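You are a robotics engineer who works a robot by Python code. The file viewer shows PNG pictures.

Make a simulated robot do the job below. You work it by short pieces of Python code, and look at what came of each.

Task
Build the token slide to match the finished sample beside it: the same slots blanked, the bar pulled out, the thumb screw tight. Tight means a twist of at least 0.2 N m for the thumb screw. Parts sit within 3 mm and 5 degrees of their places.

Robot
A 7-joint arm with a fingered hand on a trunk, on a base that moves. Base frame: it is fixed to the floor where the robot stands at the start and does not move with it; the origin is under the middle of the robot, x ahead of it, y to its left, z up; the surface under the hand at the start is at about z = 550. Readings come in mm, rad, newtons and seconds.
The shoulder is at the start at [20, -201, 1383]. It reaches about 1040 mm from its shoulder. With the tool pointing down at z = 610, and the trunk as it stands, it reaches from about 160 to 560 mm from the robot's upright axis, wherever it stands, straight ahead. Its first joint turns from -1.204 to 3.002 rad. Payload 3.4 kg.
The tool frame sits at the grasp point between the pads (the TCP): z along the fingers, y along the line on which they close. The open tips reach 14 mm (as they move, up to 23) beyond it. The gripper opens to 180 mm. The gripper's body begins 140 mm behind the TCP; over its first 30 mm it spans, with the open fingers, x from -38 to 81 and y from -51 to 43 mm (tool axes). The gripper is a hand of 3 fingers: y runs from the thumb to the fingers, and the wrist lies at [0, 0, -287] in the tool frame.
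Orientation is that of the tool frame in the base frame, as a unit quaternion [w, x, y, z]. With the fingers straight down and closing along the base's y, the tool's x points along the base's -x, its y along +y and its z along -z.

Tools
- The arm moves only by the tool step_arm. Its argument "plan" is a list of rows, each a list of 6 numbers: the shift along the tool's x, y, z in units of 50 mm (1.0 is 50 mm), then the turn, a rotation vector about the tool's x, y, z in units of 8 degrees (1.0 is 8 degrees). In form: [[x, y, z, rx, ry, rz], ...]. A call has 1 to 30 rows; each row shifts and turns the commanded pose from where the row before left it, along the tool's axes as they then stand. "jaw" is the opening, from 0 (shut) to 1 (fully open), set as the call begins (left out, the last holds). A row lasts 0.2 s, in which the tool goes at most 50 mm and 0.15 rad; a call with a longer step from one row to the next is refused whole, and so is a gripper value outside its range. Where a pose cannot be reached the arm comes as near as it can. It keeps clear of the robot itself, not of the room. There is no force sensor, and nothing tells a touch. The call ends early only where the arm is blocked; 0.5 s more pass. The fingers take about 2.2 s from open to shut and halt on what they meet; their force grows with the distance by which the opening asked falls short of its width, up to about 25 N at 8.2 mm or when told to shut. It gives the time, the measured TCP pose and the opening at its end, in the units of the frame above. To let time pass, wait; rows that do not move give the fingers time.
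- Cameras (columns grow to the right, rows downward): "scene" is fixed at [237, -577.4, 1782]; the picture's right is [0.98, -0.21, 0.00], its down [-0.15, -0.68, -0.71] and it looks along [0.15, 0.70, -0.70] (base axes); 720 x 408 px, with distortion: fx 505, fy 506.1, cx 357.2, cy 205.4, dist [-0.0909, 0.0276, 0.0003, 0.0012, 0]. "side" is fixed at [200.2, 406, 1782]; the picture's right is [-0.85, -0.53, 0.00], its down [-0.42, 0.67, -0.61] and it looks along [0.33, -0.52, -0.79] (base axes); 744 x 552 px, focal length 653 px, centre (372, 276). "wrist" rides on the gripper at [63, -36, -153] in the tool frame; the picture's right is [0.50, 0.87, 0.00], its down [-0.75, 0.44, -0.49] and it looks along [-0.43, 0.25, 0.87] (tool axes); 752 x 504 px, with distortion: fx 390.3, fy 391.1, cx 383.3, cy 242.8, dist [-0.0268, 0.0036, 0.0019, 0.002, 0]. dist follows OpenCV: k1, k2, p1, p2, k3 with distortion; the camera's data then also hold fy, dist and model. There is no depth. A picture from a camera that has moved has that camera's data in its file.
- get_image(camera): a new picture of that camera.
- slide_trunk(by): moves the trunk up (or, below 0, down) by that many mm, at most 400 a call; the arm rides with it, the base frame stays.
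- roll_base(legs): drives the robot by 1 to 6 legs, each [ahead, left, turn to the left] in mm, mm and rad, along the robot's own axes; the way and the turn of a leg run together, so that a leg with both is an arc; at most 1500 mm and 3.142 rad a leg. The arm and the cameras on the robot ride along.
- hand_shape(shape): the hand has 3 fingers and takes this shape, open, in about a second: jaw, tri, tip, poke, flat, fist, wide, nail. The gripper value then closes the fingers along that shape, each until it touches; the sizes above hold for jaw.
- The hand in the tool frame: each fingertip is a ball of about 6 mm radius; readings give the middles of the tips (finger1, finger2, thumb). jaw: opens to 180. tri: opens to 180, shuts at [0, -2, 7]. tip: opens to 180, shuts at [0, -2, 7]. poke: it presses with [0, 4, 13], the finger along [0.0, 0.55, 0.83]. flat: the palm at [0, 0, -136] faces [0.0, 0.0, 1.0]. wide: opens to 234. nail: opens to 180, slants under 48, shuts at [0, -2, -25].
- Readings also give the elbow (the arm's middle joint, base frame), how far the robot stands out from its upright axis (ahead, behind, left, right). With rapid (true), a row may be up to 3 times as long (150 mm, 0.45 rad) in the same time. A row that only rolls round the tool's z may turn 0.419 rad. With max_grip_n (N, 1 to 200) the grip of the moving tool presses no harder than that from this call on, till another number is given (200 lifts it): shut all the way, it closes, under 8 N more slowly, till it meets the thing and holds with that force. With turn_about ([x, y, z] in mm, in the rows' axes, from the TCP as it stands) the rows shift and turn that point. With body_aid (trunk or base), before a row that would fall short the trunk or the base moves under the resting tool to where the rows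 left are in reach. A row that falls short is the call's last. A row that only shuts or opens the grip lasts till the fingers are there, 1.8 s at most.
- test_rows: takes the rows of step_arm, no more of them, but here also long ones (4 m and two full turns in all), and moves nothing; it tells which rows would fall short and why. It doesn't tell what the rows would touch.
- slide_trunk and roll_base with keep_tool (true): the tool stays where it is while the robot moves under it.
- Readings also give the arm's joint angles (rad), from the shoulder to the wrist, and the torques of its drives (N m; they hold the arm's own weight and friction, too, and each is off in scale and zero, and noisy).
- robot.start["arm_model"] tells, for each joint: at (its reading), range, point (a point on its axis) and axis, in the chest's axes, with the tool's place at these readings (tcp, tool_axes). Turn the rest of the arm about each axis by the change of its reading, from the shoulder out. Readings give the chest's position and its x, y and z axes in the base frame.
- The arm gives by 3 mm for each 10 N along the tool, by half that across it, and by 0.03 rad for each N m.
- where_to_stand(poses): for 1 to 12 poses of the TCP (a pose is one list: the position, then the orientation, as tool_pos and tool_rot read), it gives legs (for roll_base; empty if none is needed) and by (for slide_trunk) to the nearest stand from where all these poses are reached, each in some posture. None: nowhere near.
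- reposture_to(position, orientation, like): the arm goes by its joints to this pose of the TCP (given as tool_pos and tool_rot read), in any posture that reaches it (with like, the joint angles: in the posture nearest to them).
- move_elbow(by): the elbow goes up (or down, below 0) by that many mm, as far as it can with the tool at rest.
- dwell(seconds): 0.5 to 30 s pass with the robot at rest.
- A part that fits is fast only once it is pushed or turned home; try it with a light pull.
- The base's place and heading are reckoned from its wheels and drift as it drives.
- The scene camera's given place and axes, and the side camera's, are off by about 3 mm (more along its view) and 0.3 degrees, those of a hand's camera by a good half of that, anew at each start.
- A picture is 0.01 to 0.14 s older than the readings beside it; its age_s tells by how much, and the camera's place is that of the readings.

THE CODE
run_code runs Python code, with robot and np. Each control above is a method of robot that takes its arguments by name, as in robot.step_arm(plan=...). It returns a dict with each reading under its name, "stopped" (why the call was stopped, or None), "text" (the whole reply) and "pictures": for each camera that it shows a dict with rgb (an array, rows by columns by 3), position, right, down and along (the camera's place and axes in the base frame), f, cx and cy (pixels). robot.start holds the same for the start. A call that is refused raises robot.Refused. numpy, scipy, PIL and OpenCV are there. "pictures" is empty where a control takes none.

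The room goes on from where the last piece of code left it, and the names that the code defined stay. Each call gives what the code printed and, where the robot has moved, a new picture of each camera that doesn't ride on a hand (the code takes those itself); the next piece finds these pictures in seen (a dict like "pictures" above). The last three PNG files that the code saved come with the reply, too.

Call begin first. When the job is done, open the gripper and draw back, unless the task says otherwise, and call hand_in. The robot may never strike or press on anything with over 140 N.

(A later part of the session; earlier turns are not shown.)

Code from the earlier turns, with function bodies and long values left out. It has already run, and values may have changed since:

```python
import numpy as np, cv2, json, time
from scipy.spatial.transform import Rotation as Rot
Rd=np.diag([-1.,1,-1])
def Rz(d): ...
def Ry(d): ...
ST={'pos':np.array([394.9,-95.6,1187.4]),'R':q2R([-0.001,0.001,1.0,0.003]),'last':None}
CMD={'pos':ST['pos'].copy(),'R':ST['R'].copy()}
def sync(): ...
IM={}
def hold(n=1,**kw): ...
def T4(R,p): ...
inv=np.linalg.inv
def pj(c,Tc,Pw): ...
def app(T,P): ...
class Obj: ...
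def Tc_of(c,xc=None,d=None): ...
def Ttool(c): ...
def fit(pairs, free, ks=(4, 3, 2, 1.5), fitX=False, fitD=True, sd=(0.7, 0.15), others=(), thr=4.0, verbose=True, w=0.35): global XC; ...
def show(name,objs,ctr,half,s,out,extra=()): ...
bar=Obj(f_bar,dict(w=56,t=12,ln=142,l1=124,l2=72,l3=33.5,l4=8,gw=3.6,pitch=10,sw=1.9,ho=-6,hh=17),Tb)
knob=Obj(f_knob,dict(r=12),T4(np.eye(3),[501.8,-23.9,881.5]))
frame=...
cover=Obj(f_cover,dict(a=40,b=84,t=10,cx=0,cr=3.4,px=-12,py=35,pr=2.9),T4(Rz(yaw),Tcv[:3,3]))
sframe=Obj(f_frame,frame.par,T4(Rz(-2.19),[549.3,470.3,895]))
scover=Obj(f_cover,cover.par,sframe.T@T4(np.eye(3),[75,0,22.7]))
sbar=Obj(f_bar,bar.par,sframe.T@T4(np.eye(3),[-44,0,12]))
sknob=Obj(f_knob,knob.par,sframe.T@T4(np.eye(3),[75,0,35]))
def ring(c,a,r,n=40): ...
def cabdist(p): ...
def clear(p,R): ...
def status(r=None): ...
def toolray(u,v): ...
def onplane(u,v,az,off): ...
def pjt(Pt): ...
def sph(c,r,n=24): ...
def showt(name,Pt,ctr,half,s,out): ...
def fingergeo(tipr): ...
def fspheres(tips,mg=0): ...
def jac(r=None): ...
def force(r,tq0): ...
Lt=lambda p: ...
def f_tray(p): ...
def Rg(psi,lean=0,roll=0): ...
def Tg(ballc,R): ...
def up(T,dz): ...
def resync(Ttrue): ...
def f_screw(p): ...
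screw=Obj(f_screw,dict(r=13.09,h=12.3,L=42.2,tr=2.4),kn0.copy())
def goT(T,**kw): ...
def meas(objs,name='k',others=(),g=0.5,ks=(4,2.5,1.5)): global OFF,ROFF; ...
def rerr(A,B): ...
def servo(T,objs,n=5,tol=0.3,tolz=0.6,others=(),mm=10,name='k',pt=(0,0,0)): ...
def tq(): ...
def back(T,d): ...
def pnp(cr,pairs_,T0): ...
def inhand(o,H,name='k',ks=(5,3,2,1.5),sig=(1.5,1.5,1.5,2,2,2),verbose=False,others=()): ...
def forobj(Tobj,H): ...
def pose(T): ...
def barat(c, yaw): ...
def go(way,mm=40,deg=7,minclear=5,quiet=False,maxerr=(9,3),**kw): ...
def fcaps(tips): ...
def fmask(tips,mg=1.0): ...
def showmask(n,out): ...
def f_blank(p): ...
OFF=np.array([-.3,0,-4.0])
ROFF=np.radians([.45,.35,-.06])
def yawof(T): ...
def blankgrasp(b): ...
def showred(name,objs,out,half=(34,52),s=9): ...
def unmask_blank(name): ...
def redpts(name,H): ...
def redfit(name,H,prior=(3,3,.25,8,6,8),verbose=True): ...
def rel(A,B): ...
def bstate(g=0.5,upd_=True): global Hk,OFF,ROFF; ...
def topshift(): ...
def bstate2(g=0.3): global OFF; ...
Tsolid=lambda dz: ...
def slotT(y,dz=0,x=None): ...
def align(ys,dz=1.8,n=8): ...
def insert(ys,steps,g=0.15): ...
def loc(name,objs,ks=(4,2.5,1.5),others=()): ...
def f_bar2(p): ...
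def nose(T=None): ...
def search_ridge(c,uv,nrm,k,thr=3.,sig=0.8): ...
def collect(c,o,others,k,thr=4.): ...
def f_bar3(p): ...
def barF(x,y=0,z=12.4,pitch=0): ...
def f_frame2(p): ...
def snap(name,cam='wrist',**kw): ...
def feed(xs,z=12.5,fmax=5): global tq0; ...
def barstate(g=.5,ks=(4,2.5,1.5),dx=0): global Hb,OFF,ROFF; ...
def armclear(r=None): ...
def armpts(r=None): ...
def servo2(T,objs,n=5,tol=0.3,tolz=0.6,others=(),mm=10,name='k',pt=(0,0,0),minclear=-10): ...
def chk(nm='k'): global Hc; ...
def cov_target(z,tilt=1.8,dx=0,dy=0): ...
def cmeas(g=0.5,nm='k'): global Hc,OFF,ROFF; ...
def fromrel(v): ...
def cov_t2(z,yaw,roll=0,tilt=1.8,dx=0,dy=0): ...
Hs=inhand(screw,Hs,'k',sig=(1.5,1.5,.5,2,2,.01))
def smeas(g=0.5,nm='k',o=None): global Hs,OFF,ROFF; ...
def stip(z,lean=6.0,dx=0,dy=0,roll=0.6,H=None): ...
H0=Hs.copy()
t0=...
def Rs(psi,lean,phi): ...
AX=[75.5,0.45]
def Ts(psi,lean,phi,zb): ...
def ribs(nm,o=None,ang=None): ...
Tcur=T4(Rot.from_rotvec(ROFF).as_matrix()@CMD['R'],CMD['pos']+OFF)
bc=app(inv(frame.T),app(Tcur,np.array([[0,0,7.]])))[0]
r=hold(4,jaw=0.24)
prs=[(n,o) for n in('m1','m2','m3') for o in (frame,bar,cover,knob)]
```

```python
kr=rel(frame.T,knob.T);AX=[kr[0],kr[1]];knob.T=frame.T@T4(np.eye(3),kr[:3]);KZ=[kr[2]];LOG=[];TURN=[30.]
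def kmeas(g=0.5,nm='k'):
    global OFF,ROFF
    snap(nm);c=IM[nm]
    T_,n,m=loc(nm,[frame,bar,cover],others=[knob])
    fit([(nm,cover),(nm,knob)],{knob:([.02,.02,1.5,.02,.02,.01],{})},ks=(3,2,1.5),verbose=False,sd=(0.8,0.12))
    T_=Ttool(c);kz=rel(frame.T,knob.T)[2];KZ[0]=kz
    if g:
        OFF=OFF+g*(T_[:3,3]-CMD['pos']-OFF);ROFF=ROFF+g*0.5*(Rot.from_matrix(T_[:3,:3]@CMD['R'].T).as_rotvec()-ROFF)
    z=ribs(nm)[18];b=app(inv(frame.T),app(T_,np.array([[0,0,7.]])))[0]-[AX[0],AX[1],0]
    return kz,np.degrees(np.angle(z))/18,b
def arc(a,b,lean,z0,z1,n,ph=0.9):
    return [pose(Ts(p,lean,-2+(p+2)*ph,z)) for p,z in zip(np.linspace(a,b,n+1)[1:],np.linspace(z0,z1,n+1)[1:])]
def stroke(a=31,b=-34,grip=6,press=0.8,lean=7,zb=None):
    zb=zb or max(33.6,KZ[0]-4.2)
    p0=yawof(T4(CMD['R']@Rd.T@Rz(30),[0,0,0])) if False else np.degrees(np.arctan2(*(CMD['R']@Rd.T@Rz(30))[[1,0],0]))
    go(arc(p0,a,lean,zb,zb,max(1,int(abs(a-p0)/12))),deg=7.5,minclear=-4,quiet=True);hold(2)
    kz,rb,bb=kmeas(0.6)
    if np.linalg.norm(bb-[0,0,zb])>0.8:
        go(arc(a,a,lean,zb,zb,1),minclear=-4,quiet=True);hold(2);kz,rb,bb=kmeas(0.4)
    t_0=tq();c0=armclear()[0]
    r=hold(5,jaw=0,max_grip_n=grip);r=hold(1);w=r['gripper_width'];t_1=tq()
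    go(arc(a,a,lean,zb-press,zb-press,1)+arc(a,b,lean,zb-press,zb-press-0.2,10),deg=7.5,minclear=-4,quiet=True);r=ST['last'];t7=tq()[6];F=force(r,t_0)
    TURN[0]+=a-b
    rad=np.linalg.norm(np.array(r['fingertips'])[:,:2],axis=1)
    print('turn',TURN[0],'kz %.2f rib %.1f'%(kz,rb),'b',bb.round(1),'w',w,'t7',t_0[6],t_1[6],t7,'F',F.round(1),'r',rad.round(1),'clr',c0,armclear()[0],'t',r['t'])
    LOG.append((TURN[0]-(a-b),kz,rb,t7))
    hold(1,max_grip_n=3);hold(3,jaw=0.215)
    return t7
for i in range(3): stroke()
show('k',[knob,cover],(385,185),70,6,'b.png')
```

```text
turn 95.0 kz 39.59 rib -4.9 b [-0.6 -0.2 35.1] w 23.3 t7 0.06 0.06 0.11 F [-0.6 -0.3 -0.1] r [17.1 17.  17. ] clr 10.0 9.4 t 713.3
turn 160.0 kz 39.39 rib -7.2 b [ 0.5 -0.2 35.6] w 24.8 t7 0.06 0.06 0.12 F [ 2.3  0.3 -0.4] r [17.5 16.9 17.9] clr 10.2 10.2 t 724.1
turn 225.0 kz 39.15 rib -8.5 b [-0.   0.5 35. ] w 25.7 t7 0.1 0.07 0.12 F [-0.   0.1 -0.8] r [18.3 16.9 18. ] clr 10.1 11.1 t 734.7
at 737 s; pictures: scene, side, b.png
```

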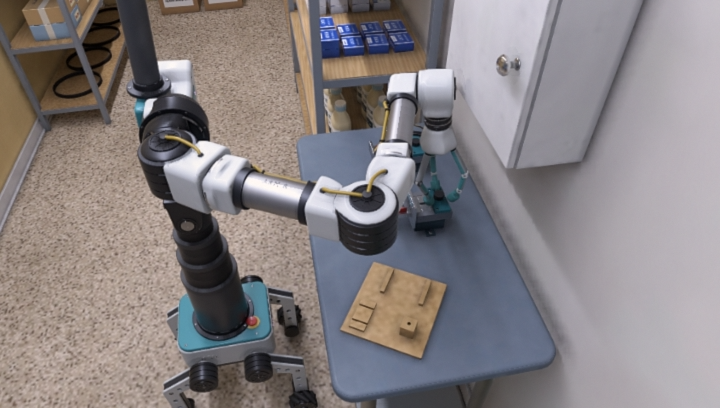

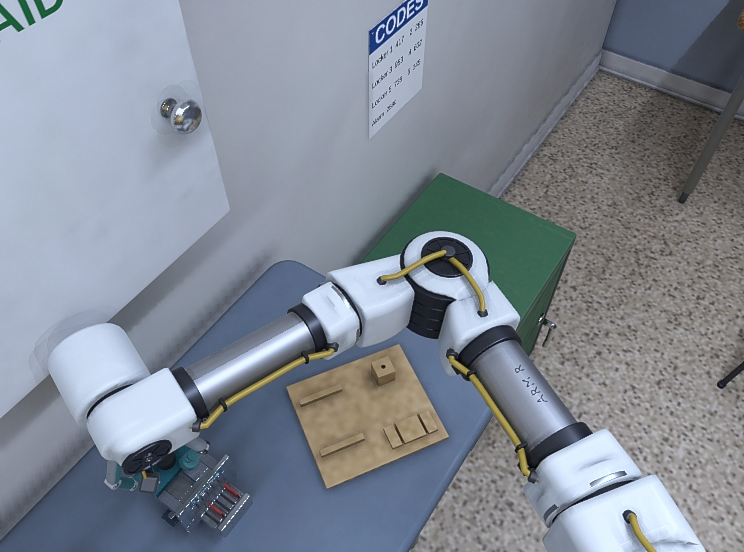

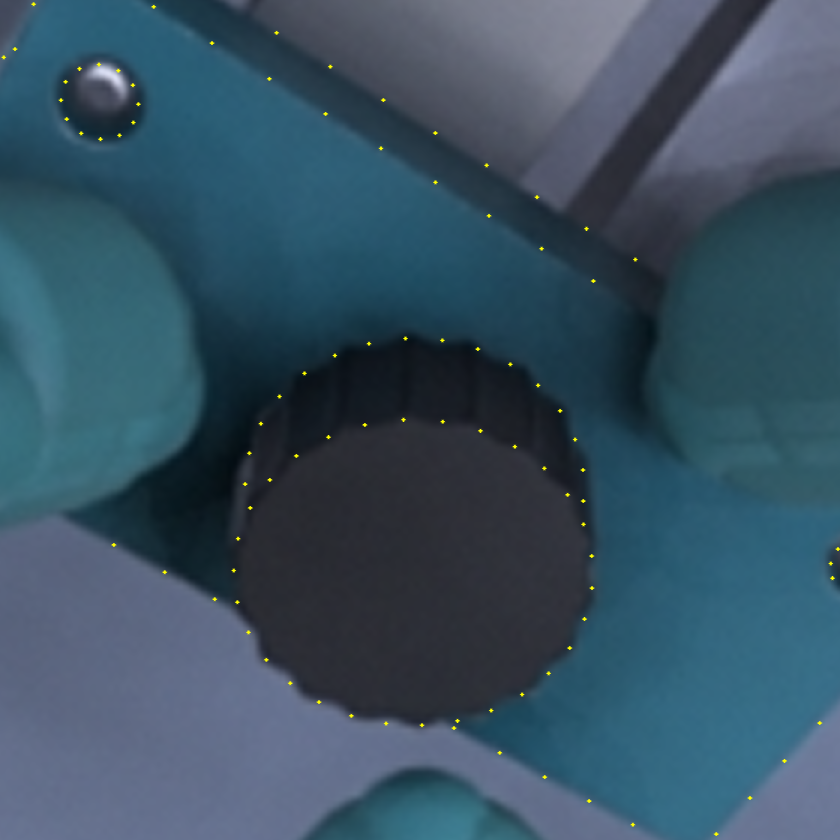

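```python
for i in range(7):
    t7=stroke(press=0.4)
    if t7>0.19: break
show('k',[knob,cover],(385,185),70,6,'b.png')
```

```text
turn 290.0 kz 38.98 rib -8.4 b [ 0.   0.5 35.3] w 22.3 t7 0.06 0.07 0.11 F [-1.3 -0.3 -2. ] r [16.4 17.8 17.7] clr 9.3 10.6 t 745.8
turn 355.0 kz 38.80 rib -8.8 b [ 0.  -0.8 34.8] w 25.0 t7 0.07 0.05 0.11 F [-1.8 -0.9 -2.3] r [17.1 17.6 18.2] clr 10.5 8.4 t 757.0
turn 420.0 kz 38.69 rib -9.0 b [-0.4 -0.8 34.8] w 23.1 t7 0.07 0.06 0.1 F [-1.8 -1.9 -2.3] r [16.8 16.9 18.4] clr 8.9 10.3 t 768.0
turn 485.0 kz 38.51 rib -9.7 b [ 0.4  0.4 35.5] w 23.9 t7 0.07 0.09 0.11 F [-0.6 -2.7  1.3] r [17.6 16.5 18.3] clr 8.4 8.2 t 778.9
turn 550.0 kz 38.33 rib 9.7 b [ 0.4  0.  34.6] w 22.5 t7 0.11 0.1 0.1 F [-0.6 -1.3  1.2] r [17.  17.2 17.8] clr 10.2 11.5 t 789.1
turn 615.0 kz 38.20 rib 9.5 b [-0.4  0.3 33.9] w 24.1 t7 0.1 0.07 0.11 F [ 0.9  1.  -2.9] r [18.6 17.7 20.1] clr 8.8 10.1 t 799.1
turn 680.0 kz 37.94 rib 8.4 b [ 0.5 -0.3 34.4] w 25.6 t7 0.09 0.07 0.11 F [-0.5 -0.5  1. ] r [18.4 17.7 17.7] clr 10.1 9.8 t 810.2
at 813 s; pictures: scene, side, b.png
```

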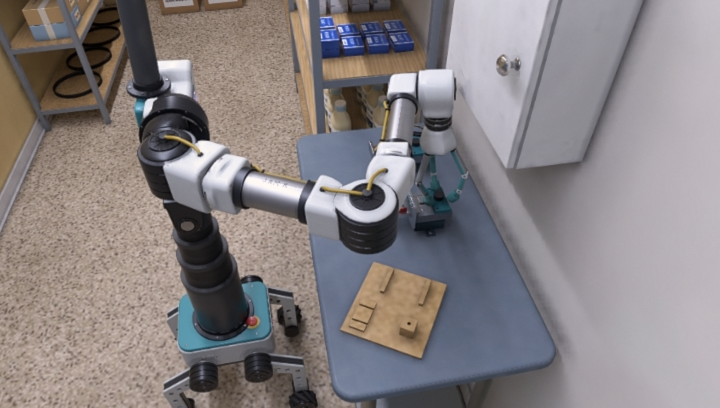

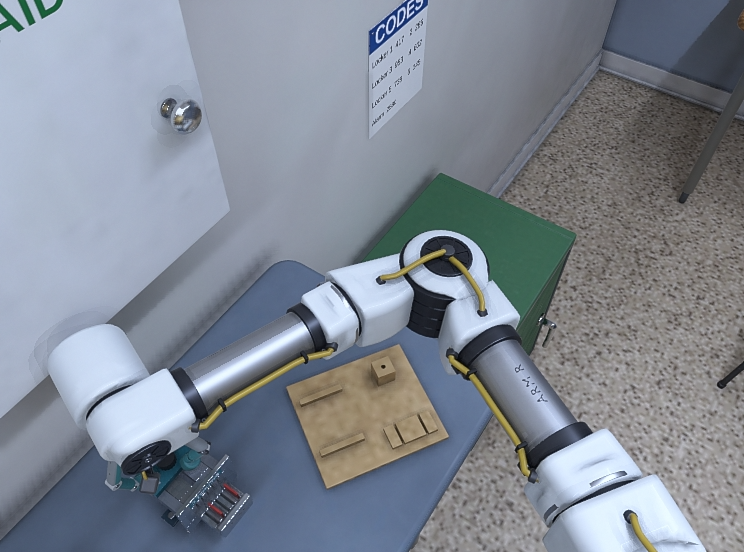

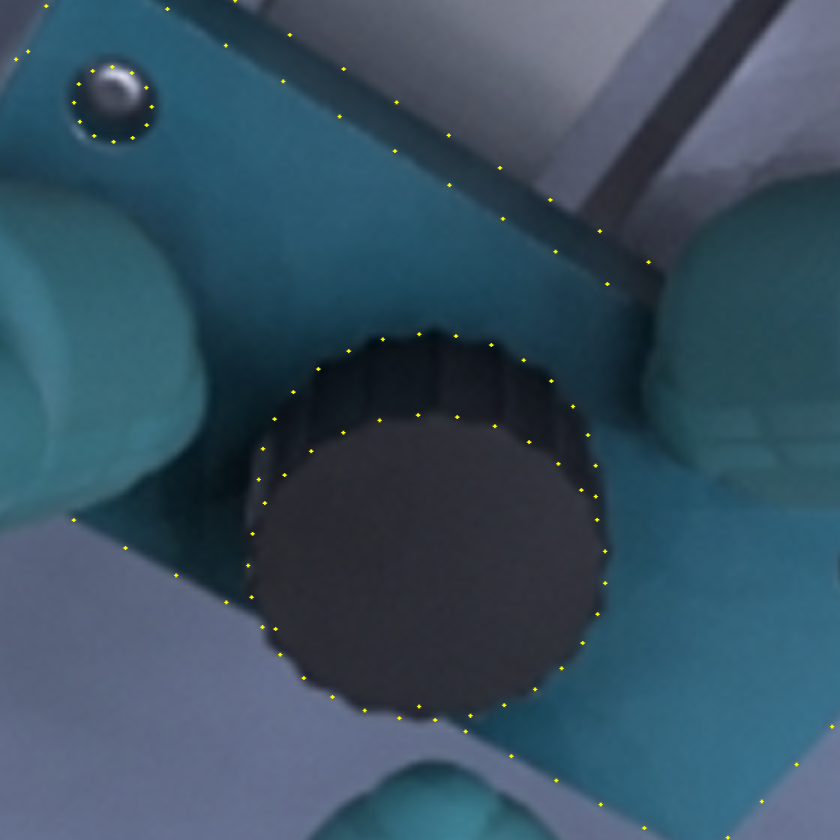

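```python
for i in range(8):
    t7=stroke(press=0.0,zb=33.7)
    if t7>0.18: break
show('k',[knob,cover],(385,185),70,6,'b.png')
```

```text
turn 745.0 kz 37.78 rib 4.8 b [ 0.1  0.1 33.6] w 25.0 t7 0.1 0.08 0.12 F [-0.8  0.7 -3. ] r [18.4 16.6 17.9] clr 9.5 9.1 t 820.5
turn 810.0 kz 37.62 rib 0.3 b [-0.2 -0.8 33.8] w 24.8 t7 0.1 0.09 0.12 F [-1.8 -0.  -2.3] r [18.1 17.6 17.6] clr 9.7 9.9 t 831.0
turn 875.0 kz 37.32 rib -3.8 b [ 0.3 -0.1 34.6] w 23.8 t7 0.06 0.08 0.09 F [ 2.3 -0.3 -1. ] r [17.9 16.3 17. ] clr 8.7 10.7 t 842.2
turn 940.0 kz 37.31 rib -7.8 b [-0.  -0.5 33.7] w 24.5 t7 0.04 0.07 0.12 F [-0.2  0.5 -3.4] r [16.5 16.9 18.5] clr 9.9 9.5 t 853.7
turn 1005.0 kz 37.16 rib 9.5 b [ 0.9 -0.1 33.2] w 25.5 t7 0.08 0.07 0.12 F [ 0.3 -0.4 -2.7] r [17.4 17.2 17.4] clr 7.2 8.2 t 864.8
turn 1070.0 kz 36.90 rib 7.3 b [-0.  -0.1 34.8] w 21.0 t7 0.07 0.03 0.12 F [-1.9 -0.5  0.5] r [17.4 16.6 17.7] clr 10.4 9.6 t 876.2
turn 1135.0 kz 36.80 rib 4.7 b [ 0.3 -0.2 33.1] w 24.0 t7 0.09 0.03 0.11 F [-0.9 -2.7 -2.7] r [17.7 17.8 17. ] clr 9.5 10.4 t 886.9
turn 1200.0 kz 36.59 rib 0.6 b [ 0.   0.1 33.8] w 22.9 t7 0.11 0.07 0.11 F [-1.7 -0.3 -1.4] r [18.  17.2 18.3] clr 7.4 9.9 t 897.0
at 899 s; pictures: scene, side, b.png
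```

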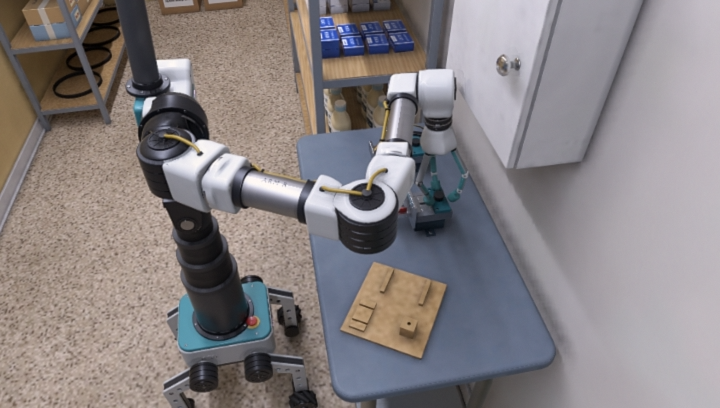

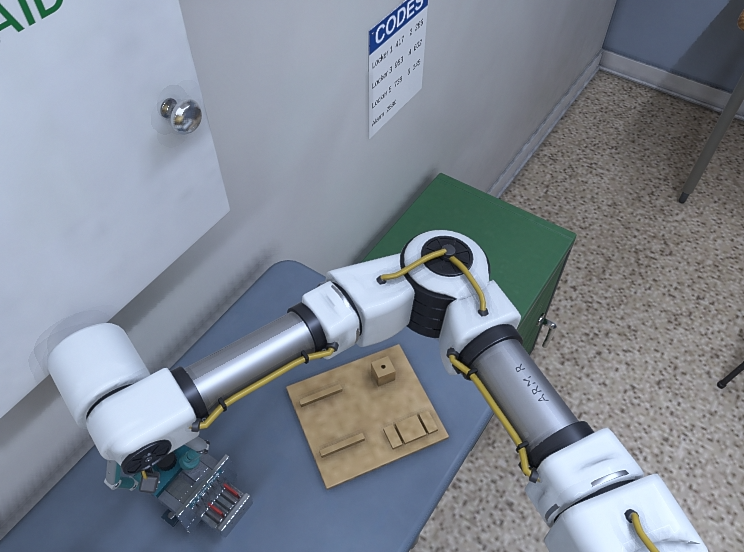

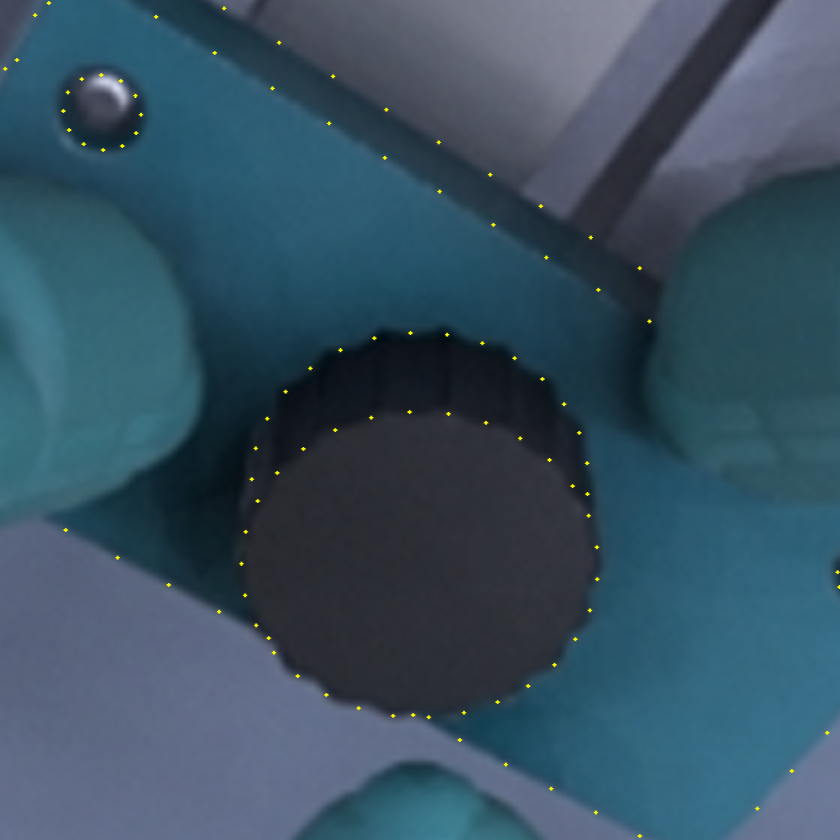

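```python
for i in range(8):
    t7=stroke(press=0.0,zb=33.4)
    if t7>0.16: break
show('k',[knob,cover],(385,185),70,6,'b.png')
```

```text
turn 1265.0 kz 36.41 rib 0.4 b [ 0.2 -0.3 33.6] w 23.5 t7 0.04 0.08 0.11 F [ 0.2 -1.2 -3.7] r [17.  17.  17.9] clr 8.0 11.2 t 907.9
turn 1330.0 kz 36.29 rib 0.3 b [-0.2 -0.  34. ] w 25.1 t7 0.11 0.07 0.11 F [ 1.7 -0.4  0.5] r [16.4 17.4 18.2] clr 10.3 11.5 t 918.3
turn 1395.0 kz 36.11 rib -0.1 b [-0.1 -0.3 33.7] w 26.0 t7 0.1 0.05 0.1 F [-0.8  0.3 -1.6] r [16.8 17.3 18.6] clr 10.2 10.0 t 929.0
turn 1460.0 kz 35.89 rib -0.5 b [ 0.4 -0.5 33.4] w 24.0 t7 0.1 0.08 0.13 F [-0.2 -0.1 -1.6] r [18.4 17.5 16.5] clr 8.3 10.5 t 939.5
turn 1525.0 kz 35.75 rib 0.1 b [ 0.6 -0.4 33.5] w 23.1 t7 0.1 0.08 0.21 F [-0.6 -0.9 -2.2] r [17.  16.1 16.9] clr 10.1 10.7 t 949.5
at 952 s; pictures: scene, side, b.png
```

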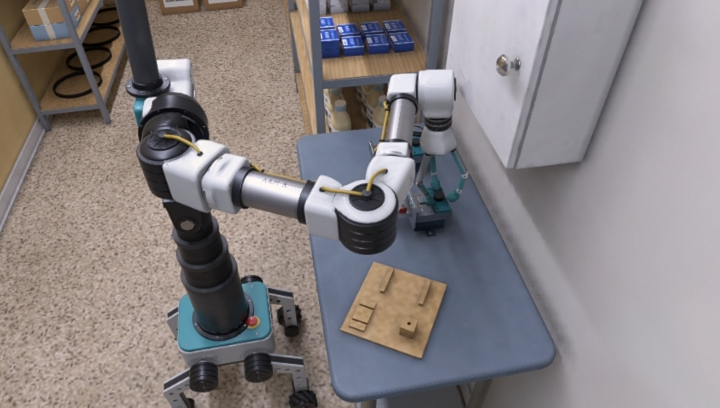

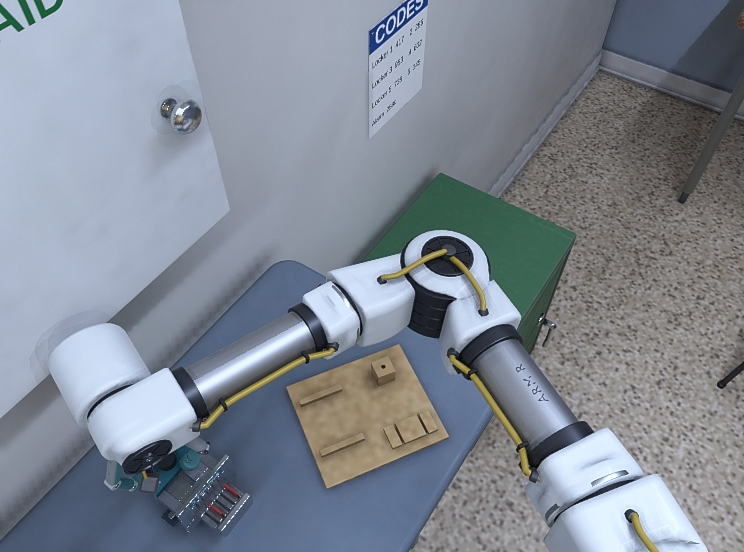

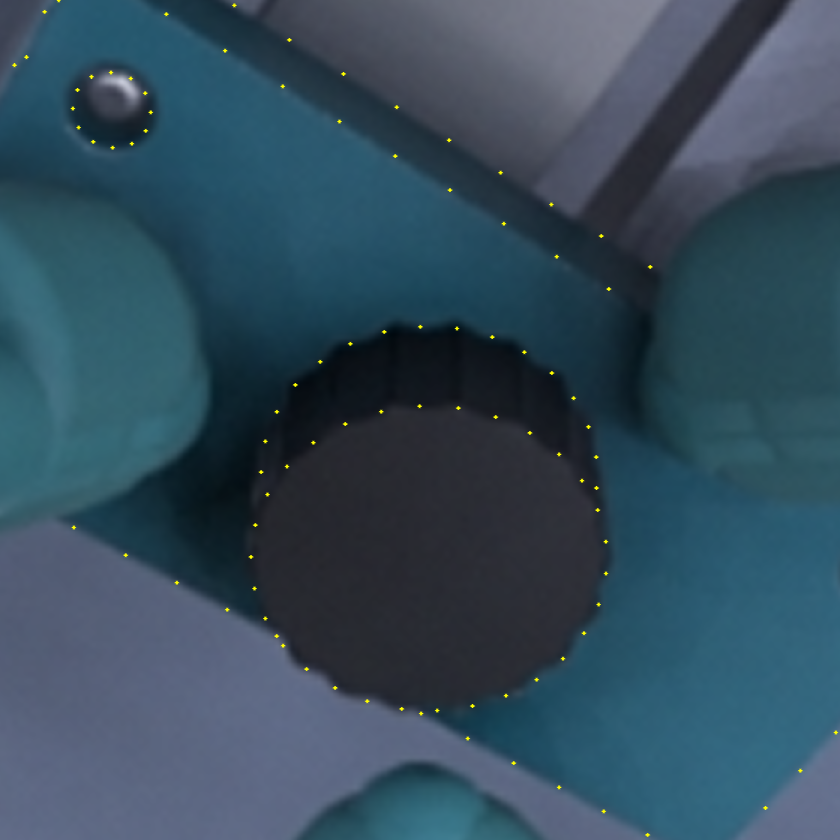

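```python
def psinow(): return np.degrees(np.arctan2(*(CMD['R']@Rd.T@Rz(30))[[1,0],0]))
def tavg(n=3): return np.mean([np.array(hold(1)['joint torques']) for i in range(n)],0)
def tighten(a=22,b=-26,grip=18,zb=33.3,lean=6.6,lim=0.45,step=4):
    p0=psinow()
    go(arc(p0,a+4,lean,zb,zb,max(1,int(abs(a-p0)/12))),deg=7.5,minclear=-4,quiet=True);hold(2);kz,rb,bb=kmeas(0.6)
    go(arc(a+4,a,lean,zb,zb,1),minclear=-4,quiet=True);hold(2);kz,rb,bb=kmeas(0.4)
    t_0=tavg();print('free t7 %.3f kz %.2f rib %.1f'%(t_0[6],kz,rb),bb.round(1),armclear()[0])
    hold(5,jaw=0,max_grip_n=6);r=hold(4,max_grip_n=grip);print('closed',r['gripper_width'],r['fingertips'],tq()[6],force(r,t_0).round(1))
    for p in np.arange(a-step,b-0.1,-step):
        go(arc(p+step,p,lean,zb,zb,1),minclear=-4,quiet=True);t_=tavg(2);r=ST['last'];kz,rb,bb=kmeas(0)
        print(p,'t7 %.3f net %.3f rib %.1f kz %.2f'%(t_[6],t_[6]-t_0[6],rb,kz),'F',force(r,t_0).round(1),bb.round(1),np.array(r['fingertips']).round(0).tolist(),armclear()[0])
        if t_[6]>lim: break
    return p
p=tighten()
show('k',[knob,cover],(385,185),70,6,'b.png')
```

```text
free t7 0.063 kz 35.62 rib -4.5 [ 0.4 -0.4 33.2] 9.5
closed 23.8 [[15.4, 8.8, 7.0], [-14.5, 8.8, 6.9], [-0.1, -16.0, 5.8]] 0.12 [-0.1 -1.8 -1.4]
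t 961.1 pos [615.3 244.9 935.1] err [ 4.81 -8.36  0.02] rerr [ 0.33  0.62 -0.41] w 24.1 q [ 1.66  0.72 -1.5   1.89  1.51 -1.57 -0.2 ] elb [ 351.  -44. 1190.] stop None
t: 961.1
tool_pos: [615.3, 244.9, 935.1]
tool_rot: [0.052, 0.102, 0.993, 0.023]
gripper_width: 24.1
shape: jaw
fingertips: [[15.2, 8.6, 6.0], [-13.2, 9.2, 6.2], [-0.1, -16.0, 5.8]]
joint angles: [1.658, 0.723, -1.499, 1.887, 1.51, -1.569, -0.204]
joint torques: [26.13, -1.08, 6.8, 1.65, -0.14, 0.46, 0.19]
elbow: [350.9, -44.2, 1190.1]
joints allow a turn about the tool's z of: [3.142, -2.793]
trunk travel left (down, up): [-294.0, 249.0]
robot x, y, heading: [-1.8, 388.2, -0.002]
stands out: [67
Traceback (most recent call last):
  File "code113", line 14, in <module>
    p=tighten()
  File "code113", line 10, in tighten
    go(arc(p+step,p,lean,zb,zb,1),minclear=-4,quiet=True);t_=tavg(2);r=ST['last'];kz,rb,bb=kmeas(0)
    ~~^^^^^^^^^^^^^^^^^^^^^^^^^^^^^^^^^^^^^^^^^^^^^^^^^^^
  File "code41", line 16, in go
    status(r); print(r['text'][:500]); sync(); raise Exception('stopped or fell short')
                                               ^^^^^^^^^^^^^^^^^^^^^^^^^^^^^^^^^^^^^^^^
Exception: stopped or fell short
at 961 s; pictures: scene, side
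```

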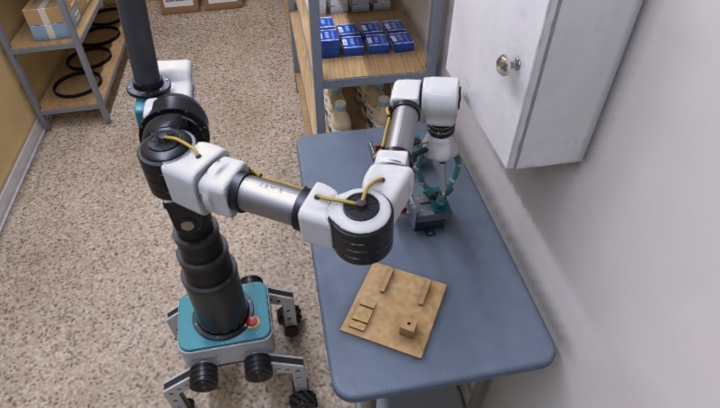

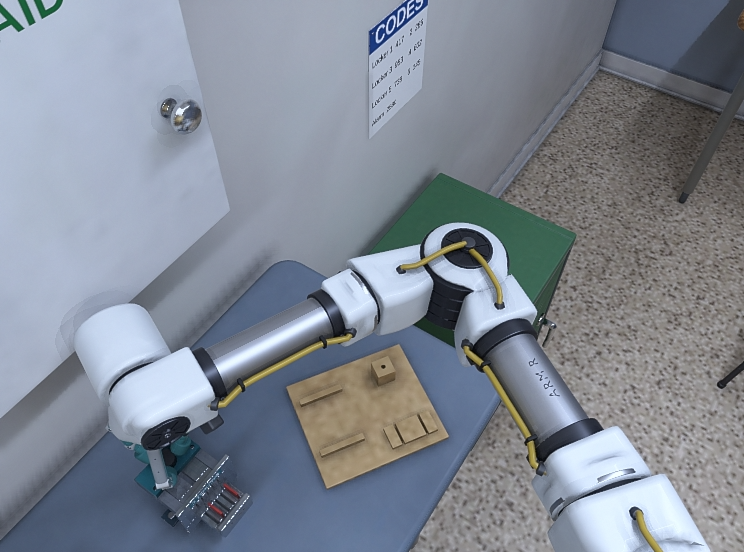

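```python
print(OFF,np.degrees(ROFF))
hold(2);sync();kz,rb,bb=kmeas(0);T_=Ttool(IM['k'])
OFF=T_[:3,3]-CMD['pos'];ROFF=Rot.from_matrix(T_[:3,:3]@CMD['R'].T).as_rotvec();print(OFF,np.degrees(ROFF),kz,rb,bb,psinow())
pp=pose(Ts(18,6.6,16,33.3));print('residual',pp[0]-CMD['pos'],np.degrees(Rot.from_matrix(pp[1]@CMD['R'].T).as_rotvec()))
print(tavg(),ST['last']['fingertips'])
show('k',[knob,cover],(385,185),70,6,'b.png')
```

```text
[ 5.11 -6.68  0.1 ] [ 0.17  0.48 -0.69]
[ 0.84  0.4  -0.42] [ 0.   -0.02  0.05] 35.713931339315764 -4.451398556188739 [ 0.57 -1.14 32.81] 18.27219460871263
residual [-0.54  1.18  0.49] [-0.17 -0.11 -0.34]
[25.67 -0.92  7.    1.43 -0.22  0.33  0.17] [[15.2, 9.5, 6.1], [-14.1, 8.9, 7.0], [-0.1, -16.0, 5.8]]
at 963 s; pictures: scene, side, b.png
```

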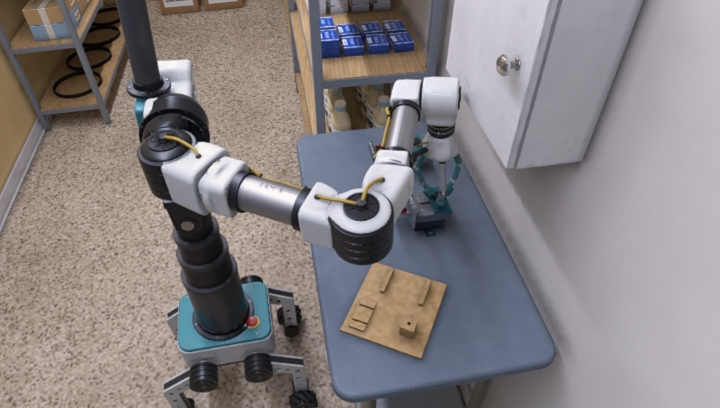

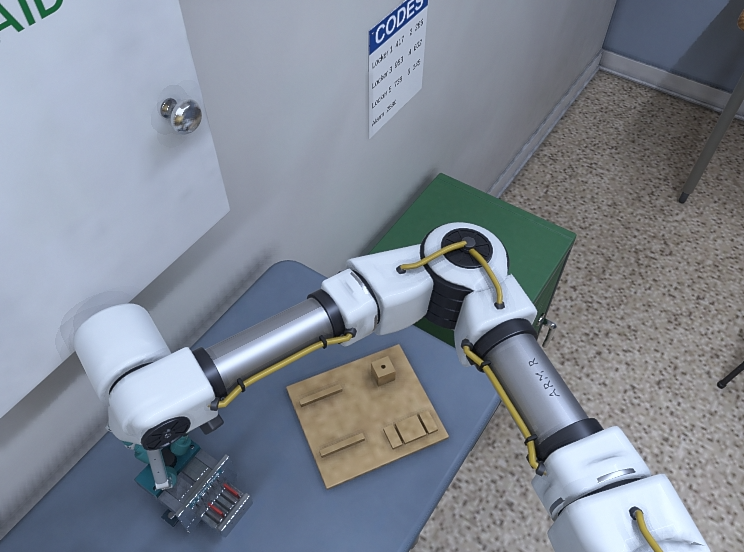

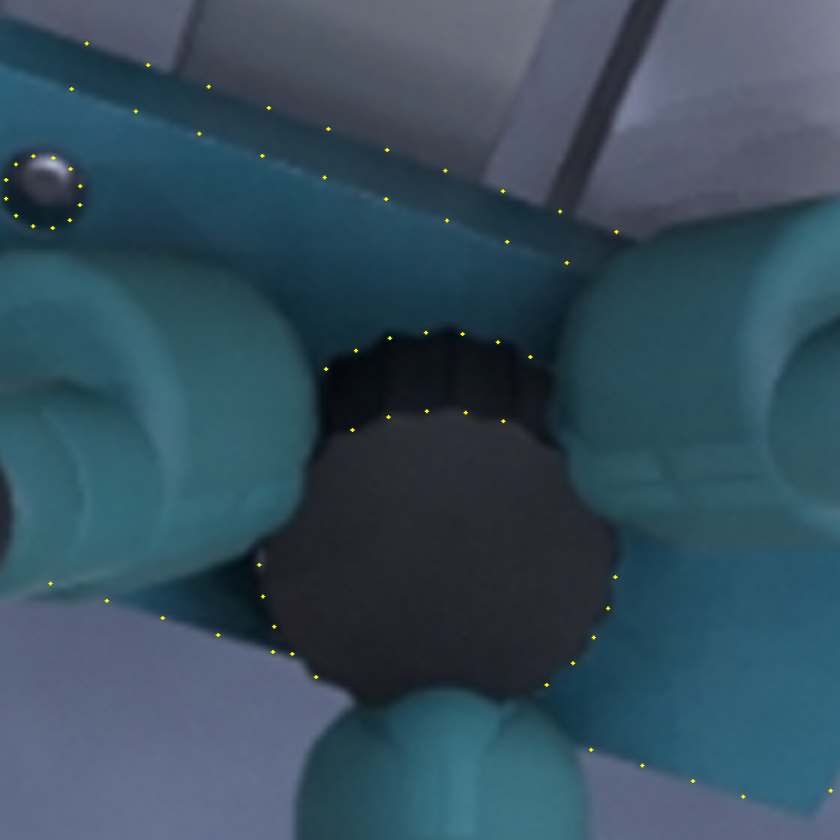

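```python
Tn=Ts(18,6.6,16,33.3);OFF=Tn[:3,3]-CMD['pos']+[0,0.5,0]
t_0=tavg()
for p in np.arange(14,-30.1,-4):
    go(arc(p+4,p,6.6,33.3,33.3,1),minclear=-4,quiet=True);t_=tavg(2);r=ST['last'];kz,rb,bb=kmeas(0)
    print(p,'t7 %.3f rib %.1f kz %.2f'%(t_[6],rb,kz),'F',force(r,t_0).round(1),bb.round(1),np.array(r['fingertips']).round(0).tolist(),armclear()[0])
    if t_[6]>0.45: break
show('k',[knob,cover],(385,185),70,6,'b.png')
```

```text
14.0 t7 0.145 rib -8.5 kz 35.62 F [-3.   0.9 -0.3] [ 0.4 -1.  32.7] [[15.0, 9.0, 7.0], [-13.0, 8.0, 6.0], [-0.0, -16.0, 6.0]] 13.1
10.0 t7 0.200 rib 6.5 kz 35.71 F [-3.7 -1.8 -0. ] [ 0.5 -0.7 32.8] [[15.0, 8.0, 6.0], [-13.0, 8.0, 6.0], [-0.0, -16.0, 7.0]] 12.5
6.0 t7 0.180 rib 2.7 kz 35.77 F [-2.9  0.4 -0.8] [ 0.5 -0.8 32.8] [[15.0, 8.0, 6.0], [-13.0, 8.0, 6.0], [-0.0, -16.0, 7.0]] 12.0
2.0 t7 0.195 rib -0.1 kz 35.72 F [-3.7  0.3 -0.7] [ 0.5 -0.8 32.8] [[15.0, 8.0, 6.0], [-13.0, 8.0, 6.0], [-0.0, -16.0, 7.0]] 12.6
-2.0 t7 0.210 rib -3.7 kz 35.71 F [-3.9  0.  -0.8] [ 0.3 -0.8 32.9] [[15.0, 8.0, 6.0], [-13.0, 8.0, 6.0], [-0.0, -16.0, 7.0]] 11.7
-6.0 t7 0.245 rib -7.4 kz 35.72 F [-3.2  0.6 -0.9] [ 0.2 -0.7 32.9] [[15.0, 8.0, 6.0], [-13.0, 8.0, 6.0], [-0.0, -16.0, 7.0]] 10.8
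-10.0 t7 0.235 rib 8.1 kz 35.57 F [-4.   1.3 -0.8] [ 0.4 -0.6 32.9] [[15.0, 8.0, 6.0], [-13.0, 8.0, 6.0], [-0.0, -16.0, 7.0]] 11.8
-14.0 t7 0.250 rib 3.8 kz 35.74 F [-2.9  1.2  1.1] [ 0.3 -0.6 32.8] [[15.0, 8.0, 6.0], [-13.0, 8.0, 6.0], [-0.0, -16.0, 7.0]] 10.5
-18.0 t7 0.305 rib 0.1 kz 35.55 F [-0.1 -0.6 -0.6] [ 0.  -0.6 32.7] [[15.0, 8.0, 6.0], [-13.0, 8.0, 6.0], [-0.0, -16.0, 7.0]] 11.6
-22.0 t7 0.300 rib -2.6 kz 35.46 F [-4.  -1.5 -0.4] [-0.4 -1.6 32.5] [[15.0, 9.0, 6.0], [-15.0, 4.0, 6.0], [-0.0, -16.0, 7.0]] 11.6
-26.0 t7 0.245 rib -2.5 kz 35.40 F [-3.9 -2.9 -0.3] [-0.7 -2.6 33. ] [[17.0, 8.0, 7.0], [-14.0, 6.0, 6.0], [1.0, -15.0, 7.0]] 10.4
-30.0 t7 0.235 rib -7.1 kz 35.41 F [-2.6 -4.6 -0.4] [-0.8 -2.9 32.9] [[16.0, 10.0, 6.0], [-12.0, 8.0, 6.0], [1.0, -15.0, 7.0]] 9.9
at 981 s; pictures: scene, side, b.png
```

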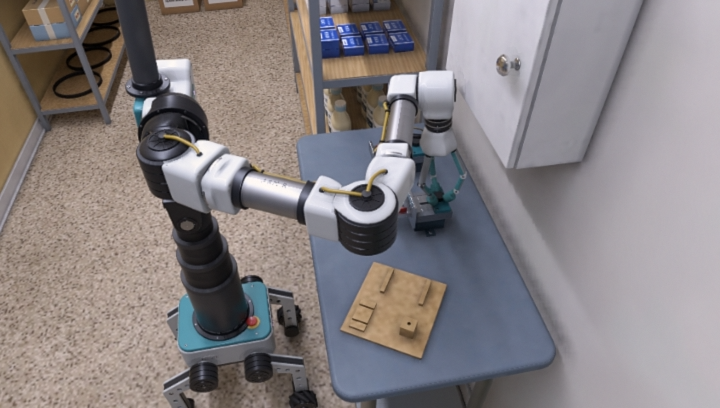

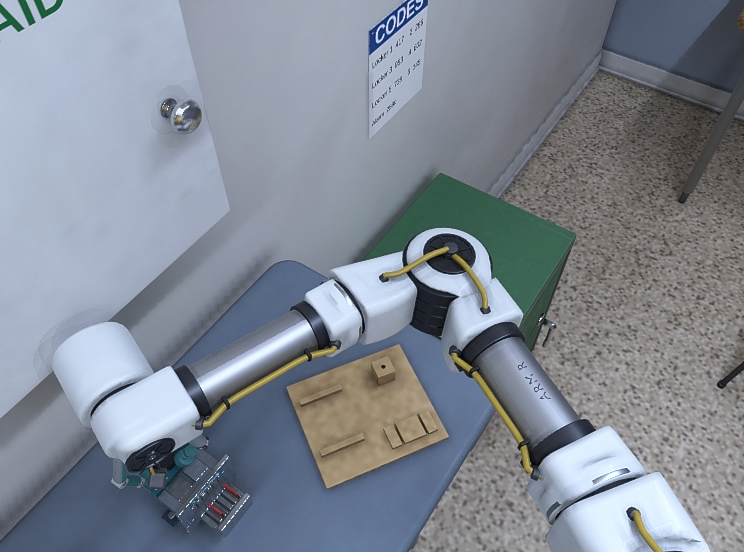

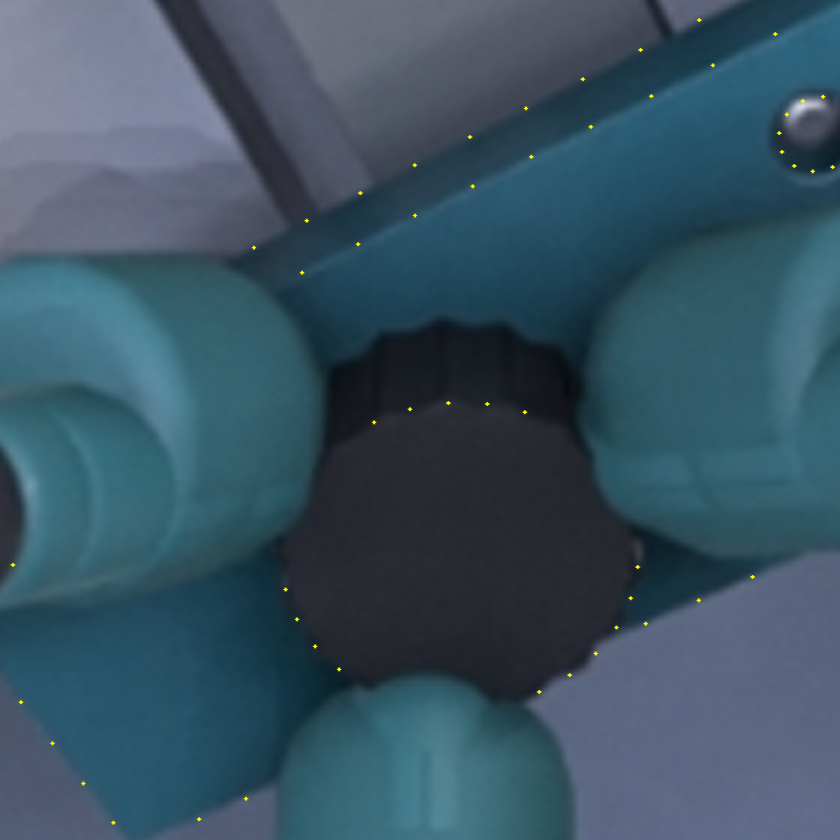

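```python
go(arc(-30,-27,6.6,33.3,33.3,1),minclear=-4,quiet=True);print(tavg(2)[6])
hold(2,max_grip_n=3);hold(4,jaw=0.215)
def tighten(a=20,b=-26,grip=200,zb=33.1,lean=6.2,lim=0.45,step=3):
    p0=psinow()
    go(arc(p0,a+6,lean,zb+0.5,zb+0.5,max(1,int(abs(a-p0)/12))),deg=7.5,minclear=-6,quiet=True);hold(2);kz,rb,bb=kmeas(0.8)
    tb=tavg(4)[6]
    for i in range(3):
        go(arc(a+6,a,lean,zb,zb,1),minclear=-6,quiet=True);hold(2);kz,rb,bb=kmeas(0.5)
        if np.linalg.norm(bb-[0,0,zb])<0.5: break
    t_0=tavg(4);print('free t7 back %.3f fwd %.3f kz %.2f rib %.1f'%(tb,t_0[6],kz,rb),bb.round(1),armclear()[0])
    hold(5,jaw=0,max_grip_n=6);r=hold(4,max_grip_n=grip);t_=tavg(2);r=ST['last'];print('closed',r['gripper_width'],r['fingertips'],t_[6],force(r,t_0).round(1))
    pk=0
    for p in np.arange(a-step,b-0.1,-step):
        go(arc(p+step,p,lean,zb,zb,1),minclear=-6,quiet=True);t_=tavg(3);r=ST['last'];kz,rb,bb=kmeas(0);pk=max(pk,t_[6])
        print(p,'t7 %.3f rib %.1f kz %.2f'%(t_[6],rb,kz),'F',force(r,t_0).round(1),bb.round(1),np.array(r['fingertips']).round(0).tolist(),armclear()[0])
        if t_[6]>lim or (pk>0.25 and t_[6]<pk-0.06): break
    return p
p=tighten()
show('k',[knob,cover],(385,185),70,6,'b.png')
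```

```text
0.16499999999999998
free t7 back 0.075 fwd 0.077 kz 35.58 rib -3.9 [ 0.5  0.3 33.2] 9.0
closed 22.8 [[14.9, 9.2, 5.2], [-13.8, 9.1, 6.4], [0.0, -16.2, 6.8]] 0.085 [-0.4 -0.6 -3.2]
17.0 t7 0.123 rib -3.7 kz 35.73 F [ 1.9 -0.9 -2.5] [ 0.7 -0.8 32.2] [[15.0, 9.0, 6.0], [-12.0, 8.0, 6.0], [-0.0, -16.0, 6.0]] 8.3
14.0 t7 0.210 rib -4.9 kz 35.57 F [ 2.6 -0.4 -3.8] [ 0.9 -0.8 31.9] [[15.0, 9.0, 6.0], [-13.0, 7.0, 7.0], [-0.0, -16.0, 6.0]] 8.4
11.0 t7 0.303 rib -5.9 kz 35.73 F [ 2.3 -1.  -3.8] [ 0.8 -0.7 32.2] [[15.0, 9.0, 6.0], [-13.0, 8.0, 8.0], [-0.0, -16.0, 6.0]] 8.0
8.0 t7 0.343 rib 9.4 kz 35.74 F [ 1.9 -1.6 -3.8] [ 0.6 -0.3 32.1] [[15.0, 9.0, 6.0], [-13.0, 8.0, 8.0], [-0.0, -16.0, 6.0]] 7.8
5.0 t7 0.320 rib 2.6 kz 35.81 F [ 1.4 -1.2 -3.9] [ 0.1 -0.2 32.3] [[14.0, 9.0, 6.0], [-14.0, 7.0, 6.0], [0.0, -16.0, 6.0]] 10.1
2.0 t7 0.303 rib 0.0 kz 35.88 F [ 1.   0.  -7.5] [ 0.2 -0.2 32.7] [[14.0, 9.0, 6.0], [-14.0, 7.0, 6.0], [-0.0, -16.0, 7.0]] 9.2
-1.0 t7 0.313 rib -1.3 kz 35.68 F [ 2.1  0.5 -7.9] [ 0.4 -0.2 32.5] [[14.0, 8.0, 6.0], [-14.0, 7.0, 6.0], [-0.0, -16.0, 7.0]] 9.0
-4.0 t7 0.327 rib -3.3 kz 35.69 F [ 2.6  1.8 -8. ] [ 0.4 -0.4 32.5] [[15.0, 8.0, 5.0], [-14.0, 7.0, 7.0], [-0.0, -16.0, 7.0]] 9.0
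-7.0 t7 0.323 rib -4.4 kz 35.57 F [ 1.8  0.1 -7.2] [ 0.6 -0.4 32.4] [[15.0, 8.0, 5.0], [-13.0, 8.0, 7.0], [-0.0, -16.0, 7.0]] 9.8
-10.0 t7 0.383 rib -6.2 kz 35.59 F [ 1.7 -0.  -7.7] [ 0.6 -0.4 32.6] [[15.0, 7.0, 6.0], [-13.0, 8.0, 7.0], [0.0, -17.0, 8.0]] 8.8
-13.0 t7 0.350 rib 7.2 kz 35.40 F [ 0.6  0.3 -5.6] [ 0.4 -0.3 32.3] [[13.0, 8.0, 7.0], [-14.0, 8.0, 7.0], [1.0, -16.0, 7.0]] 7.8
-16.0 t7 0.363 rib 3.9 kz 35.44 F [ 0.7  0.2 -5.4] [ 0.4 -0.4 32.1] [[14.0, 8.0, 5.0], [-14.0, 8.0, 7.0], [-1.0, -16.0, 7.0]] 9.8
-19.0 t7 0.387 rib 1.7 kz 35.61 F [ 1.9  0.2 -5.5] [ 0.2 -0.3 32.2] [[14.0, 8.0, 5.0], [-14.0, 8.0, 7.0], [-1.0, -16.0, 7.0]] 8.4
-22.0 t7 0.417 rib -0.2 kz 35.49 F [ 2.6  1.4 -5.2] [ 0.2 -0.7 32.1] [[15.0, 8.0, 7.0], [-13.0, 7.0, 6.0], [-1.0, -16.0, 7.0]] 7.2
-25.0 t7 0.450 rib -2.1 kz 35.51 F [ 2.1  0.3 -5. ] [ 0.3 -0.8 32.2] [[15.0, 8.0, 7.0], [-13.0, 7.0, 6.0], [-1.0, -16.0, 7.0]] 8.2
at 1025 s; pictures: scene, side, b.png
```

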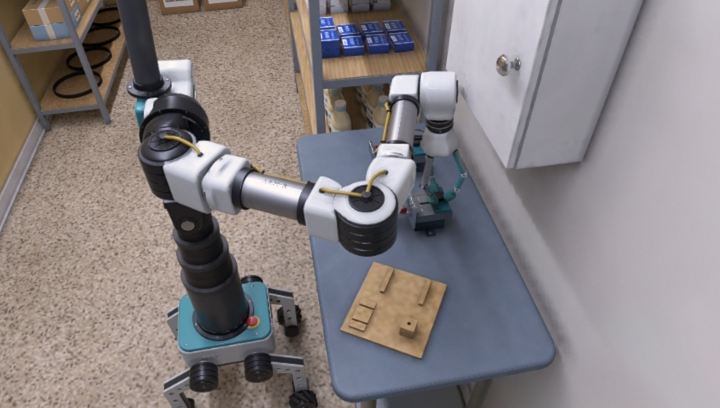

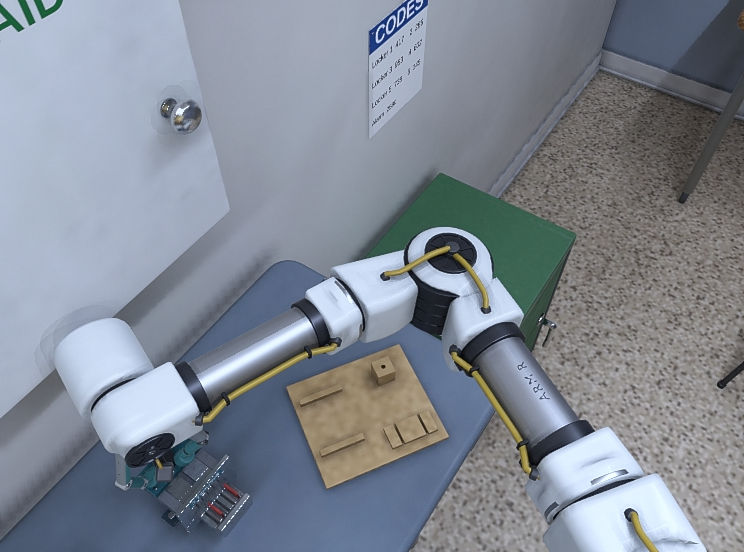

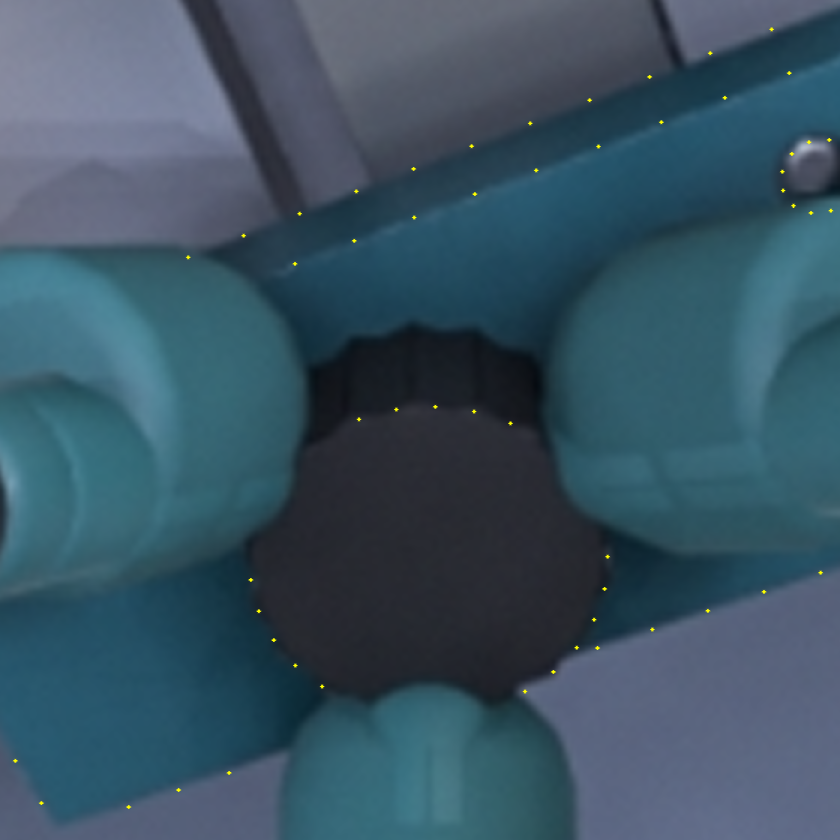

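```python
for p in (-22,-19.5):
    go(arc(p-3,p,6.2,33.1,33.1,1),minclear=-6,quiet=True);t_=tavg(2);kz,rb,bb=kmeas(0);print(p,t_[6],rb)
hold(2,max_grip_n=8);hold(2,max_grip_n=3);hold(4,jaw=0.24);kz,rb,bb=kmeas(0.5);print(kz,rb,bb,tavg(2)[6])
goT(Ts(-20,7,-18,45),mm=4,deg=2,minclear=-4,quiet=True);hold(2);snap('f1')
goT(Ts(-2,7,-2,48),minclear=-4,quiet=True);hold(2);snap('f2')
goT(Ts(25,7.5,20,48),minclear=-4,quiet=True);hold(2);snap('f3');print(armclear())
prs=[(n,o) for n in('f1','f2','f3') for o in (frame,bar,cover,knob)]
fit(prs,{knob:([1,1,2,1,1,.01],{}),cover:([.5,.5,.5,.3,.3,.5],{}),bar:([1,.5,.2,.2,.2,.5],{})},ks=(4,3,2,1.5))
print(rel(frame.T,knob.T),rel(frame.T,cover.T),rel(frame.T,bar.T),sep='\n')
print('sample',rel(sframe.T,sknob.T),rel(sframe.T,scover.T),rel(sframe.T,sbar.T),sep='\n')
for n in('f1','f2','f3'): z=ribs(n)[18];print(round(np.degrees(np.angle(z))/18,1))
show('f2',[knob,cover,frame,bar],(376,170),(200,170),2.5,'a.png')
```

```text
-22 0.38 -1.6635285448963528
-19.5 0.33999999999999997 -0.5842364403071341
35.37813052547153 -0.05664114901326359 [-1.08 -0.62 34.31] 0.07
(np.float64(13.1), array([ 629.,  248., 1227.]), 'slope', np.float64(-6.1), 'az', np.float64(50.2))
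n 676 med|r| 0.287
 pose [616.6  246.76 930.89] rpy [ 0.15  0.53 -2.1 ] sig [0.17 0.1  0.36 0.52 0.45 0.01]
 pose [616.32 246.8  917.45] rpy [ 0.07 -0.2  -2.55] sig [0.11 0.1  0.27 0.23 0.23 0.15]
 pose [498.17 251.98 906.85] rpy [ 0.01 -0.15 -2.57] sig [0.06 0.15 0.17 0.19 0.17 0.11]
[74.96  0.02 35.97  0.12  0.55  0.  ]
[74.67  0.05 22.53  0.05 -0.17 -0.45]
[-43.59   0.89  11.98  -0.01  -0.12  -0.47]
sample
[75.38  0.1  35.91 -0.01  0.02  0.07]
[75.15  0.17 22.77  0.06 -0.01 -0.08]
[-43.56  -0.01  12.1   -0.01   0.     0.13]
0.4
-0.4
0.4
at 1037 s; pictures: scene, side, a.png
```

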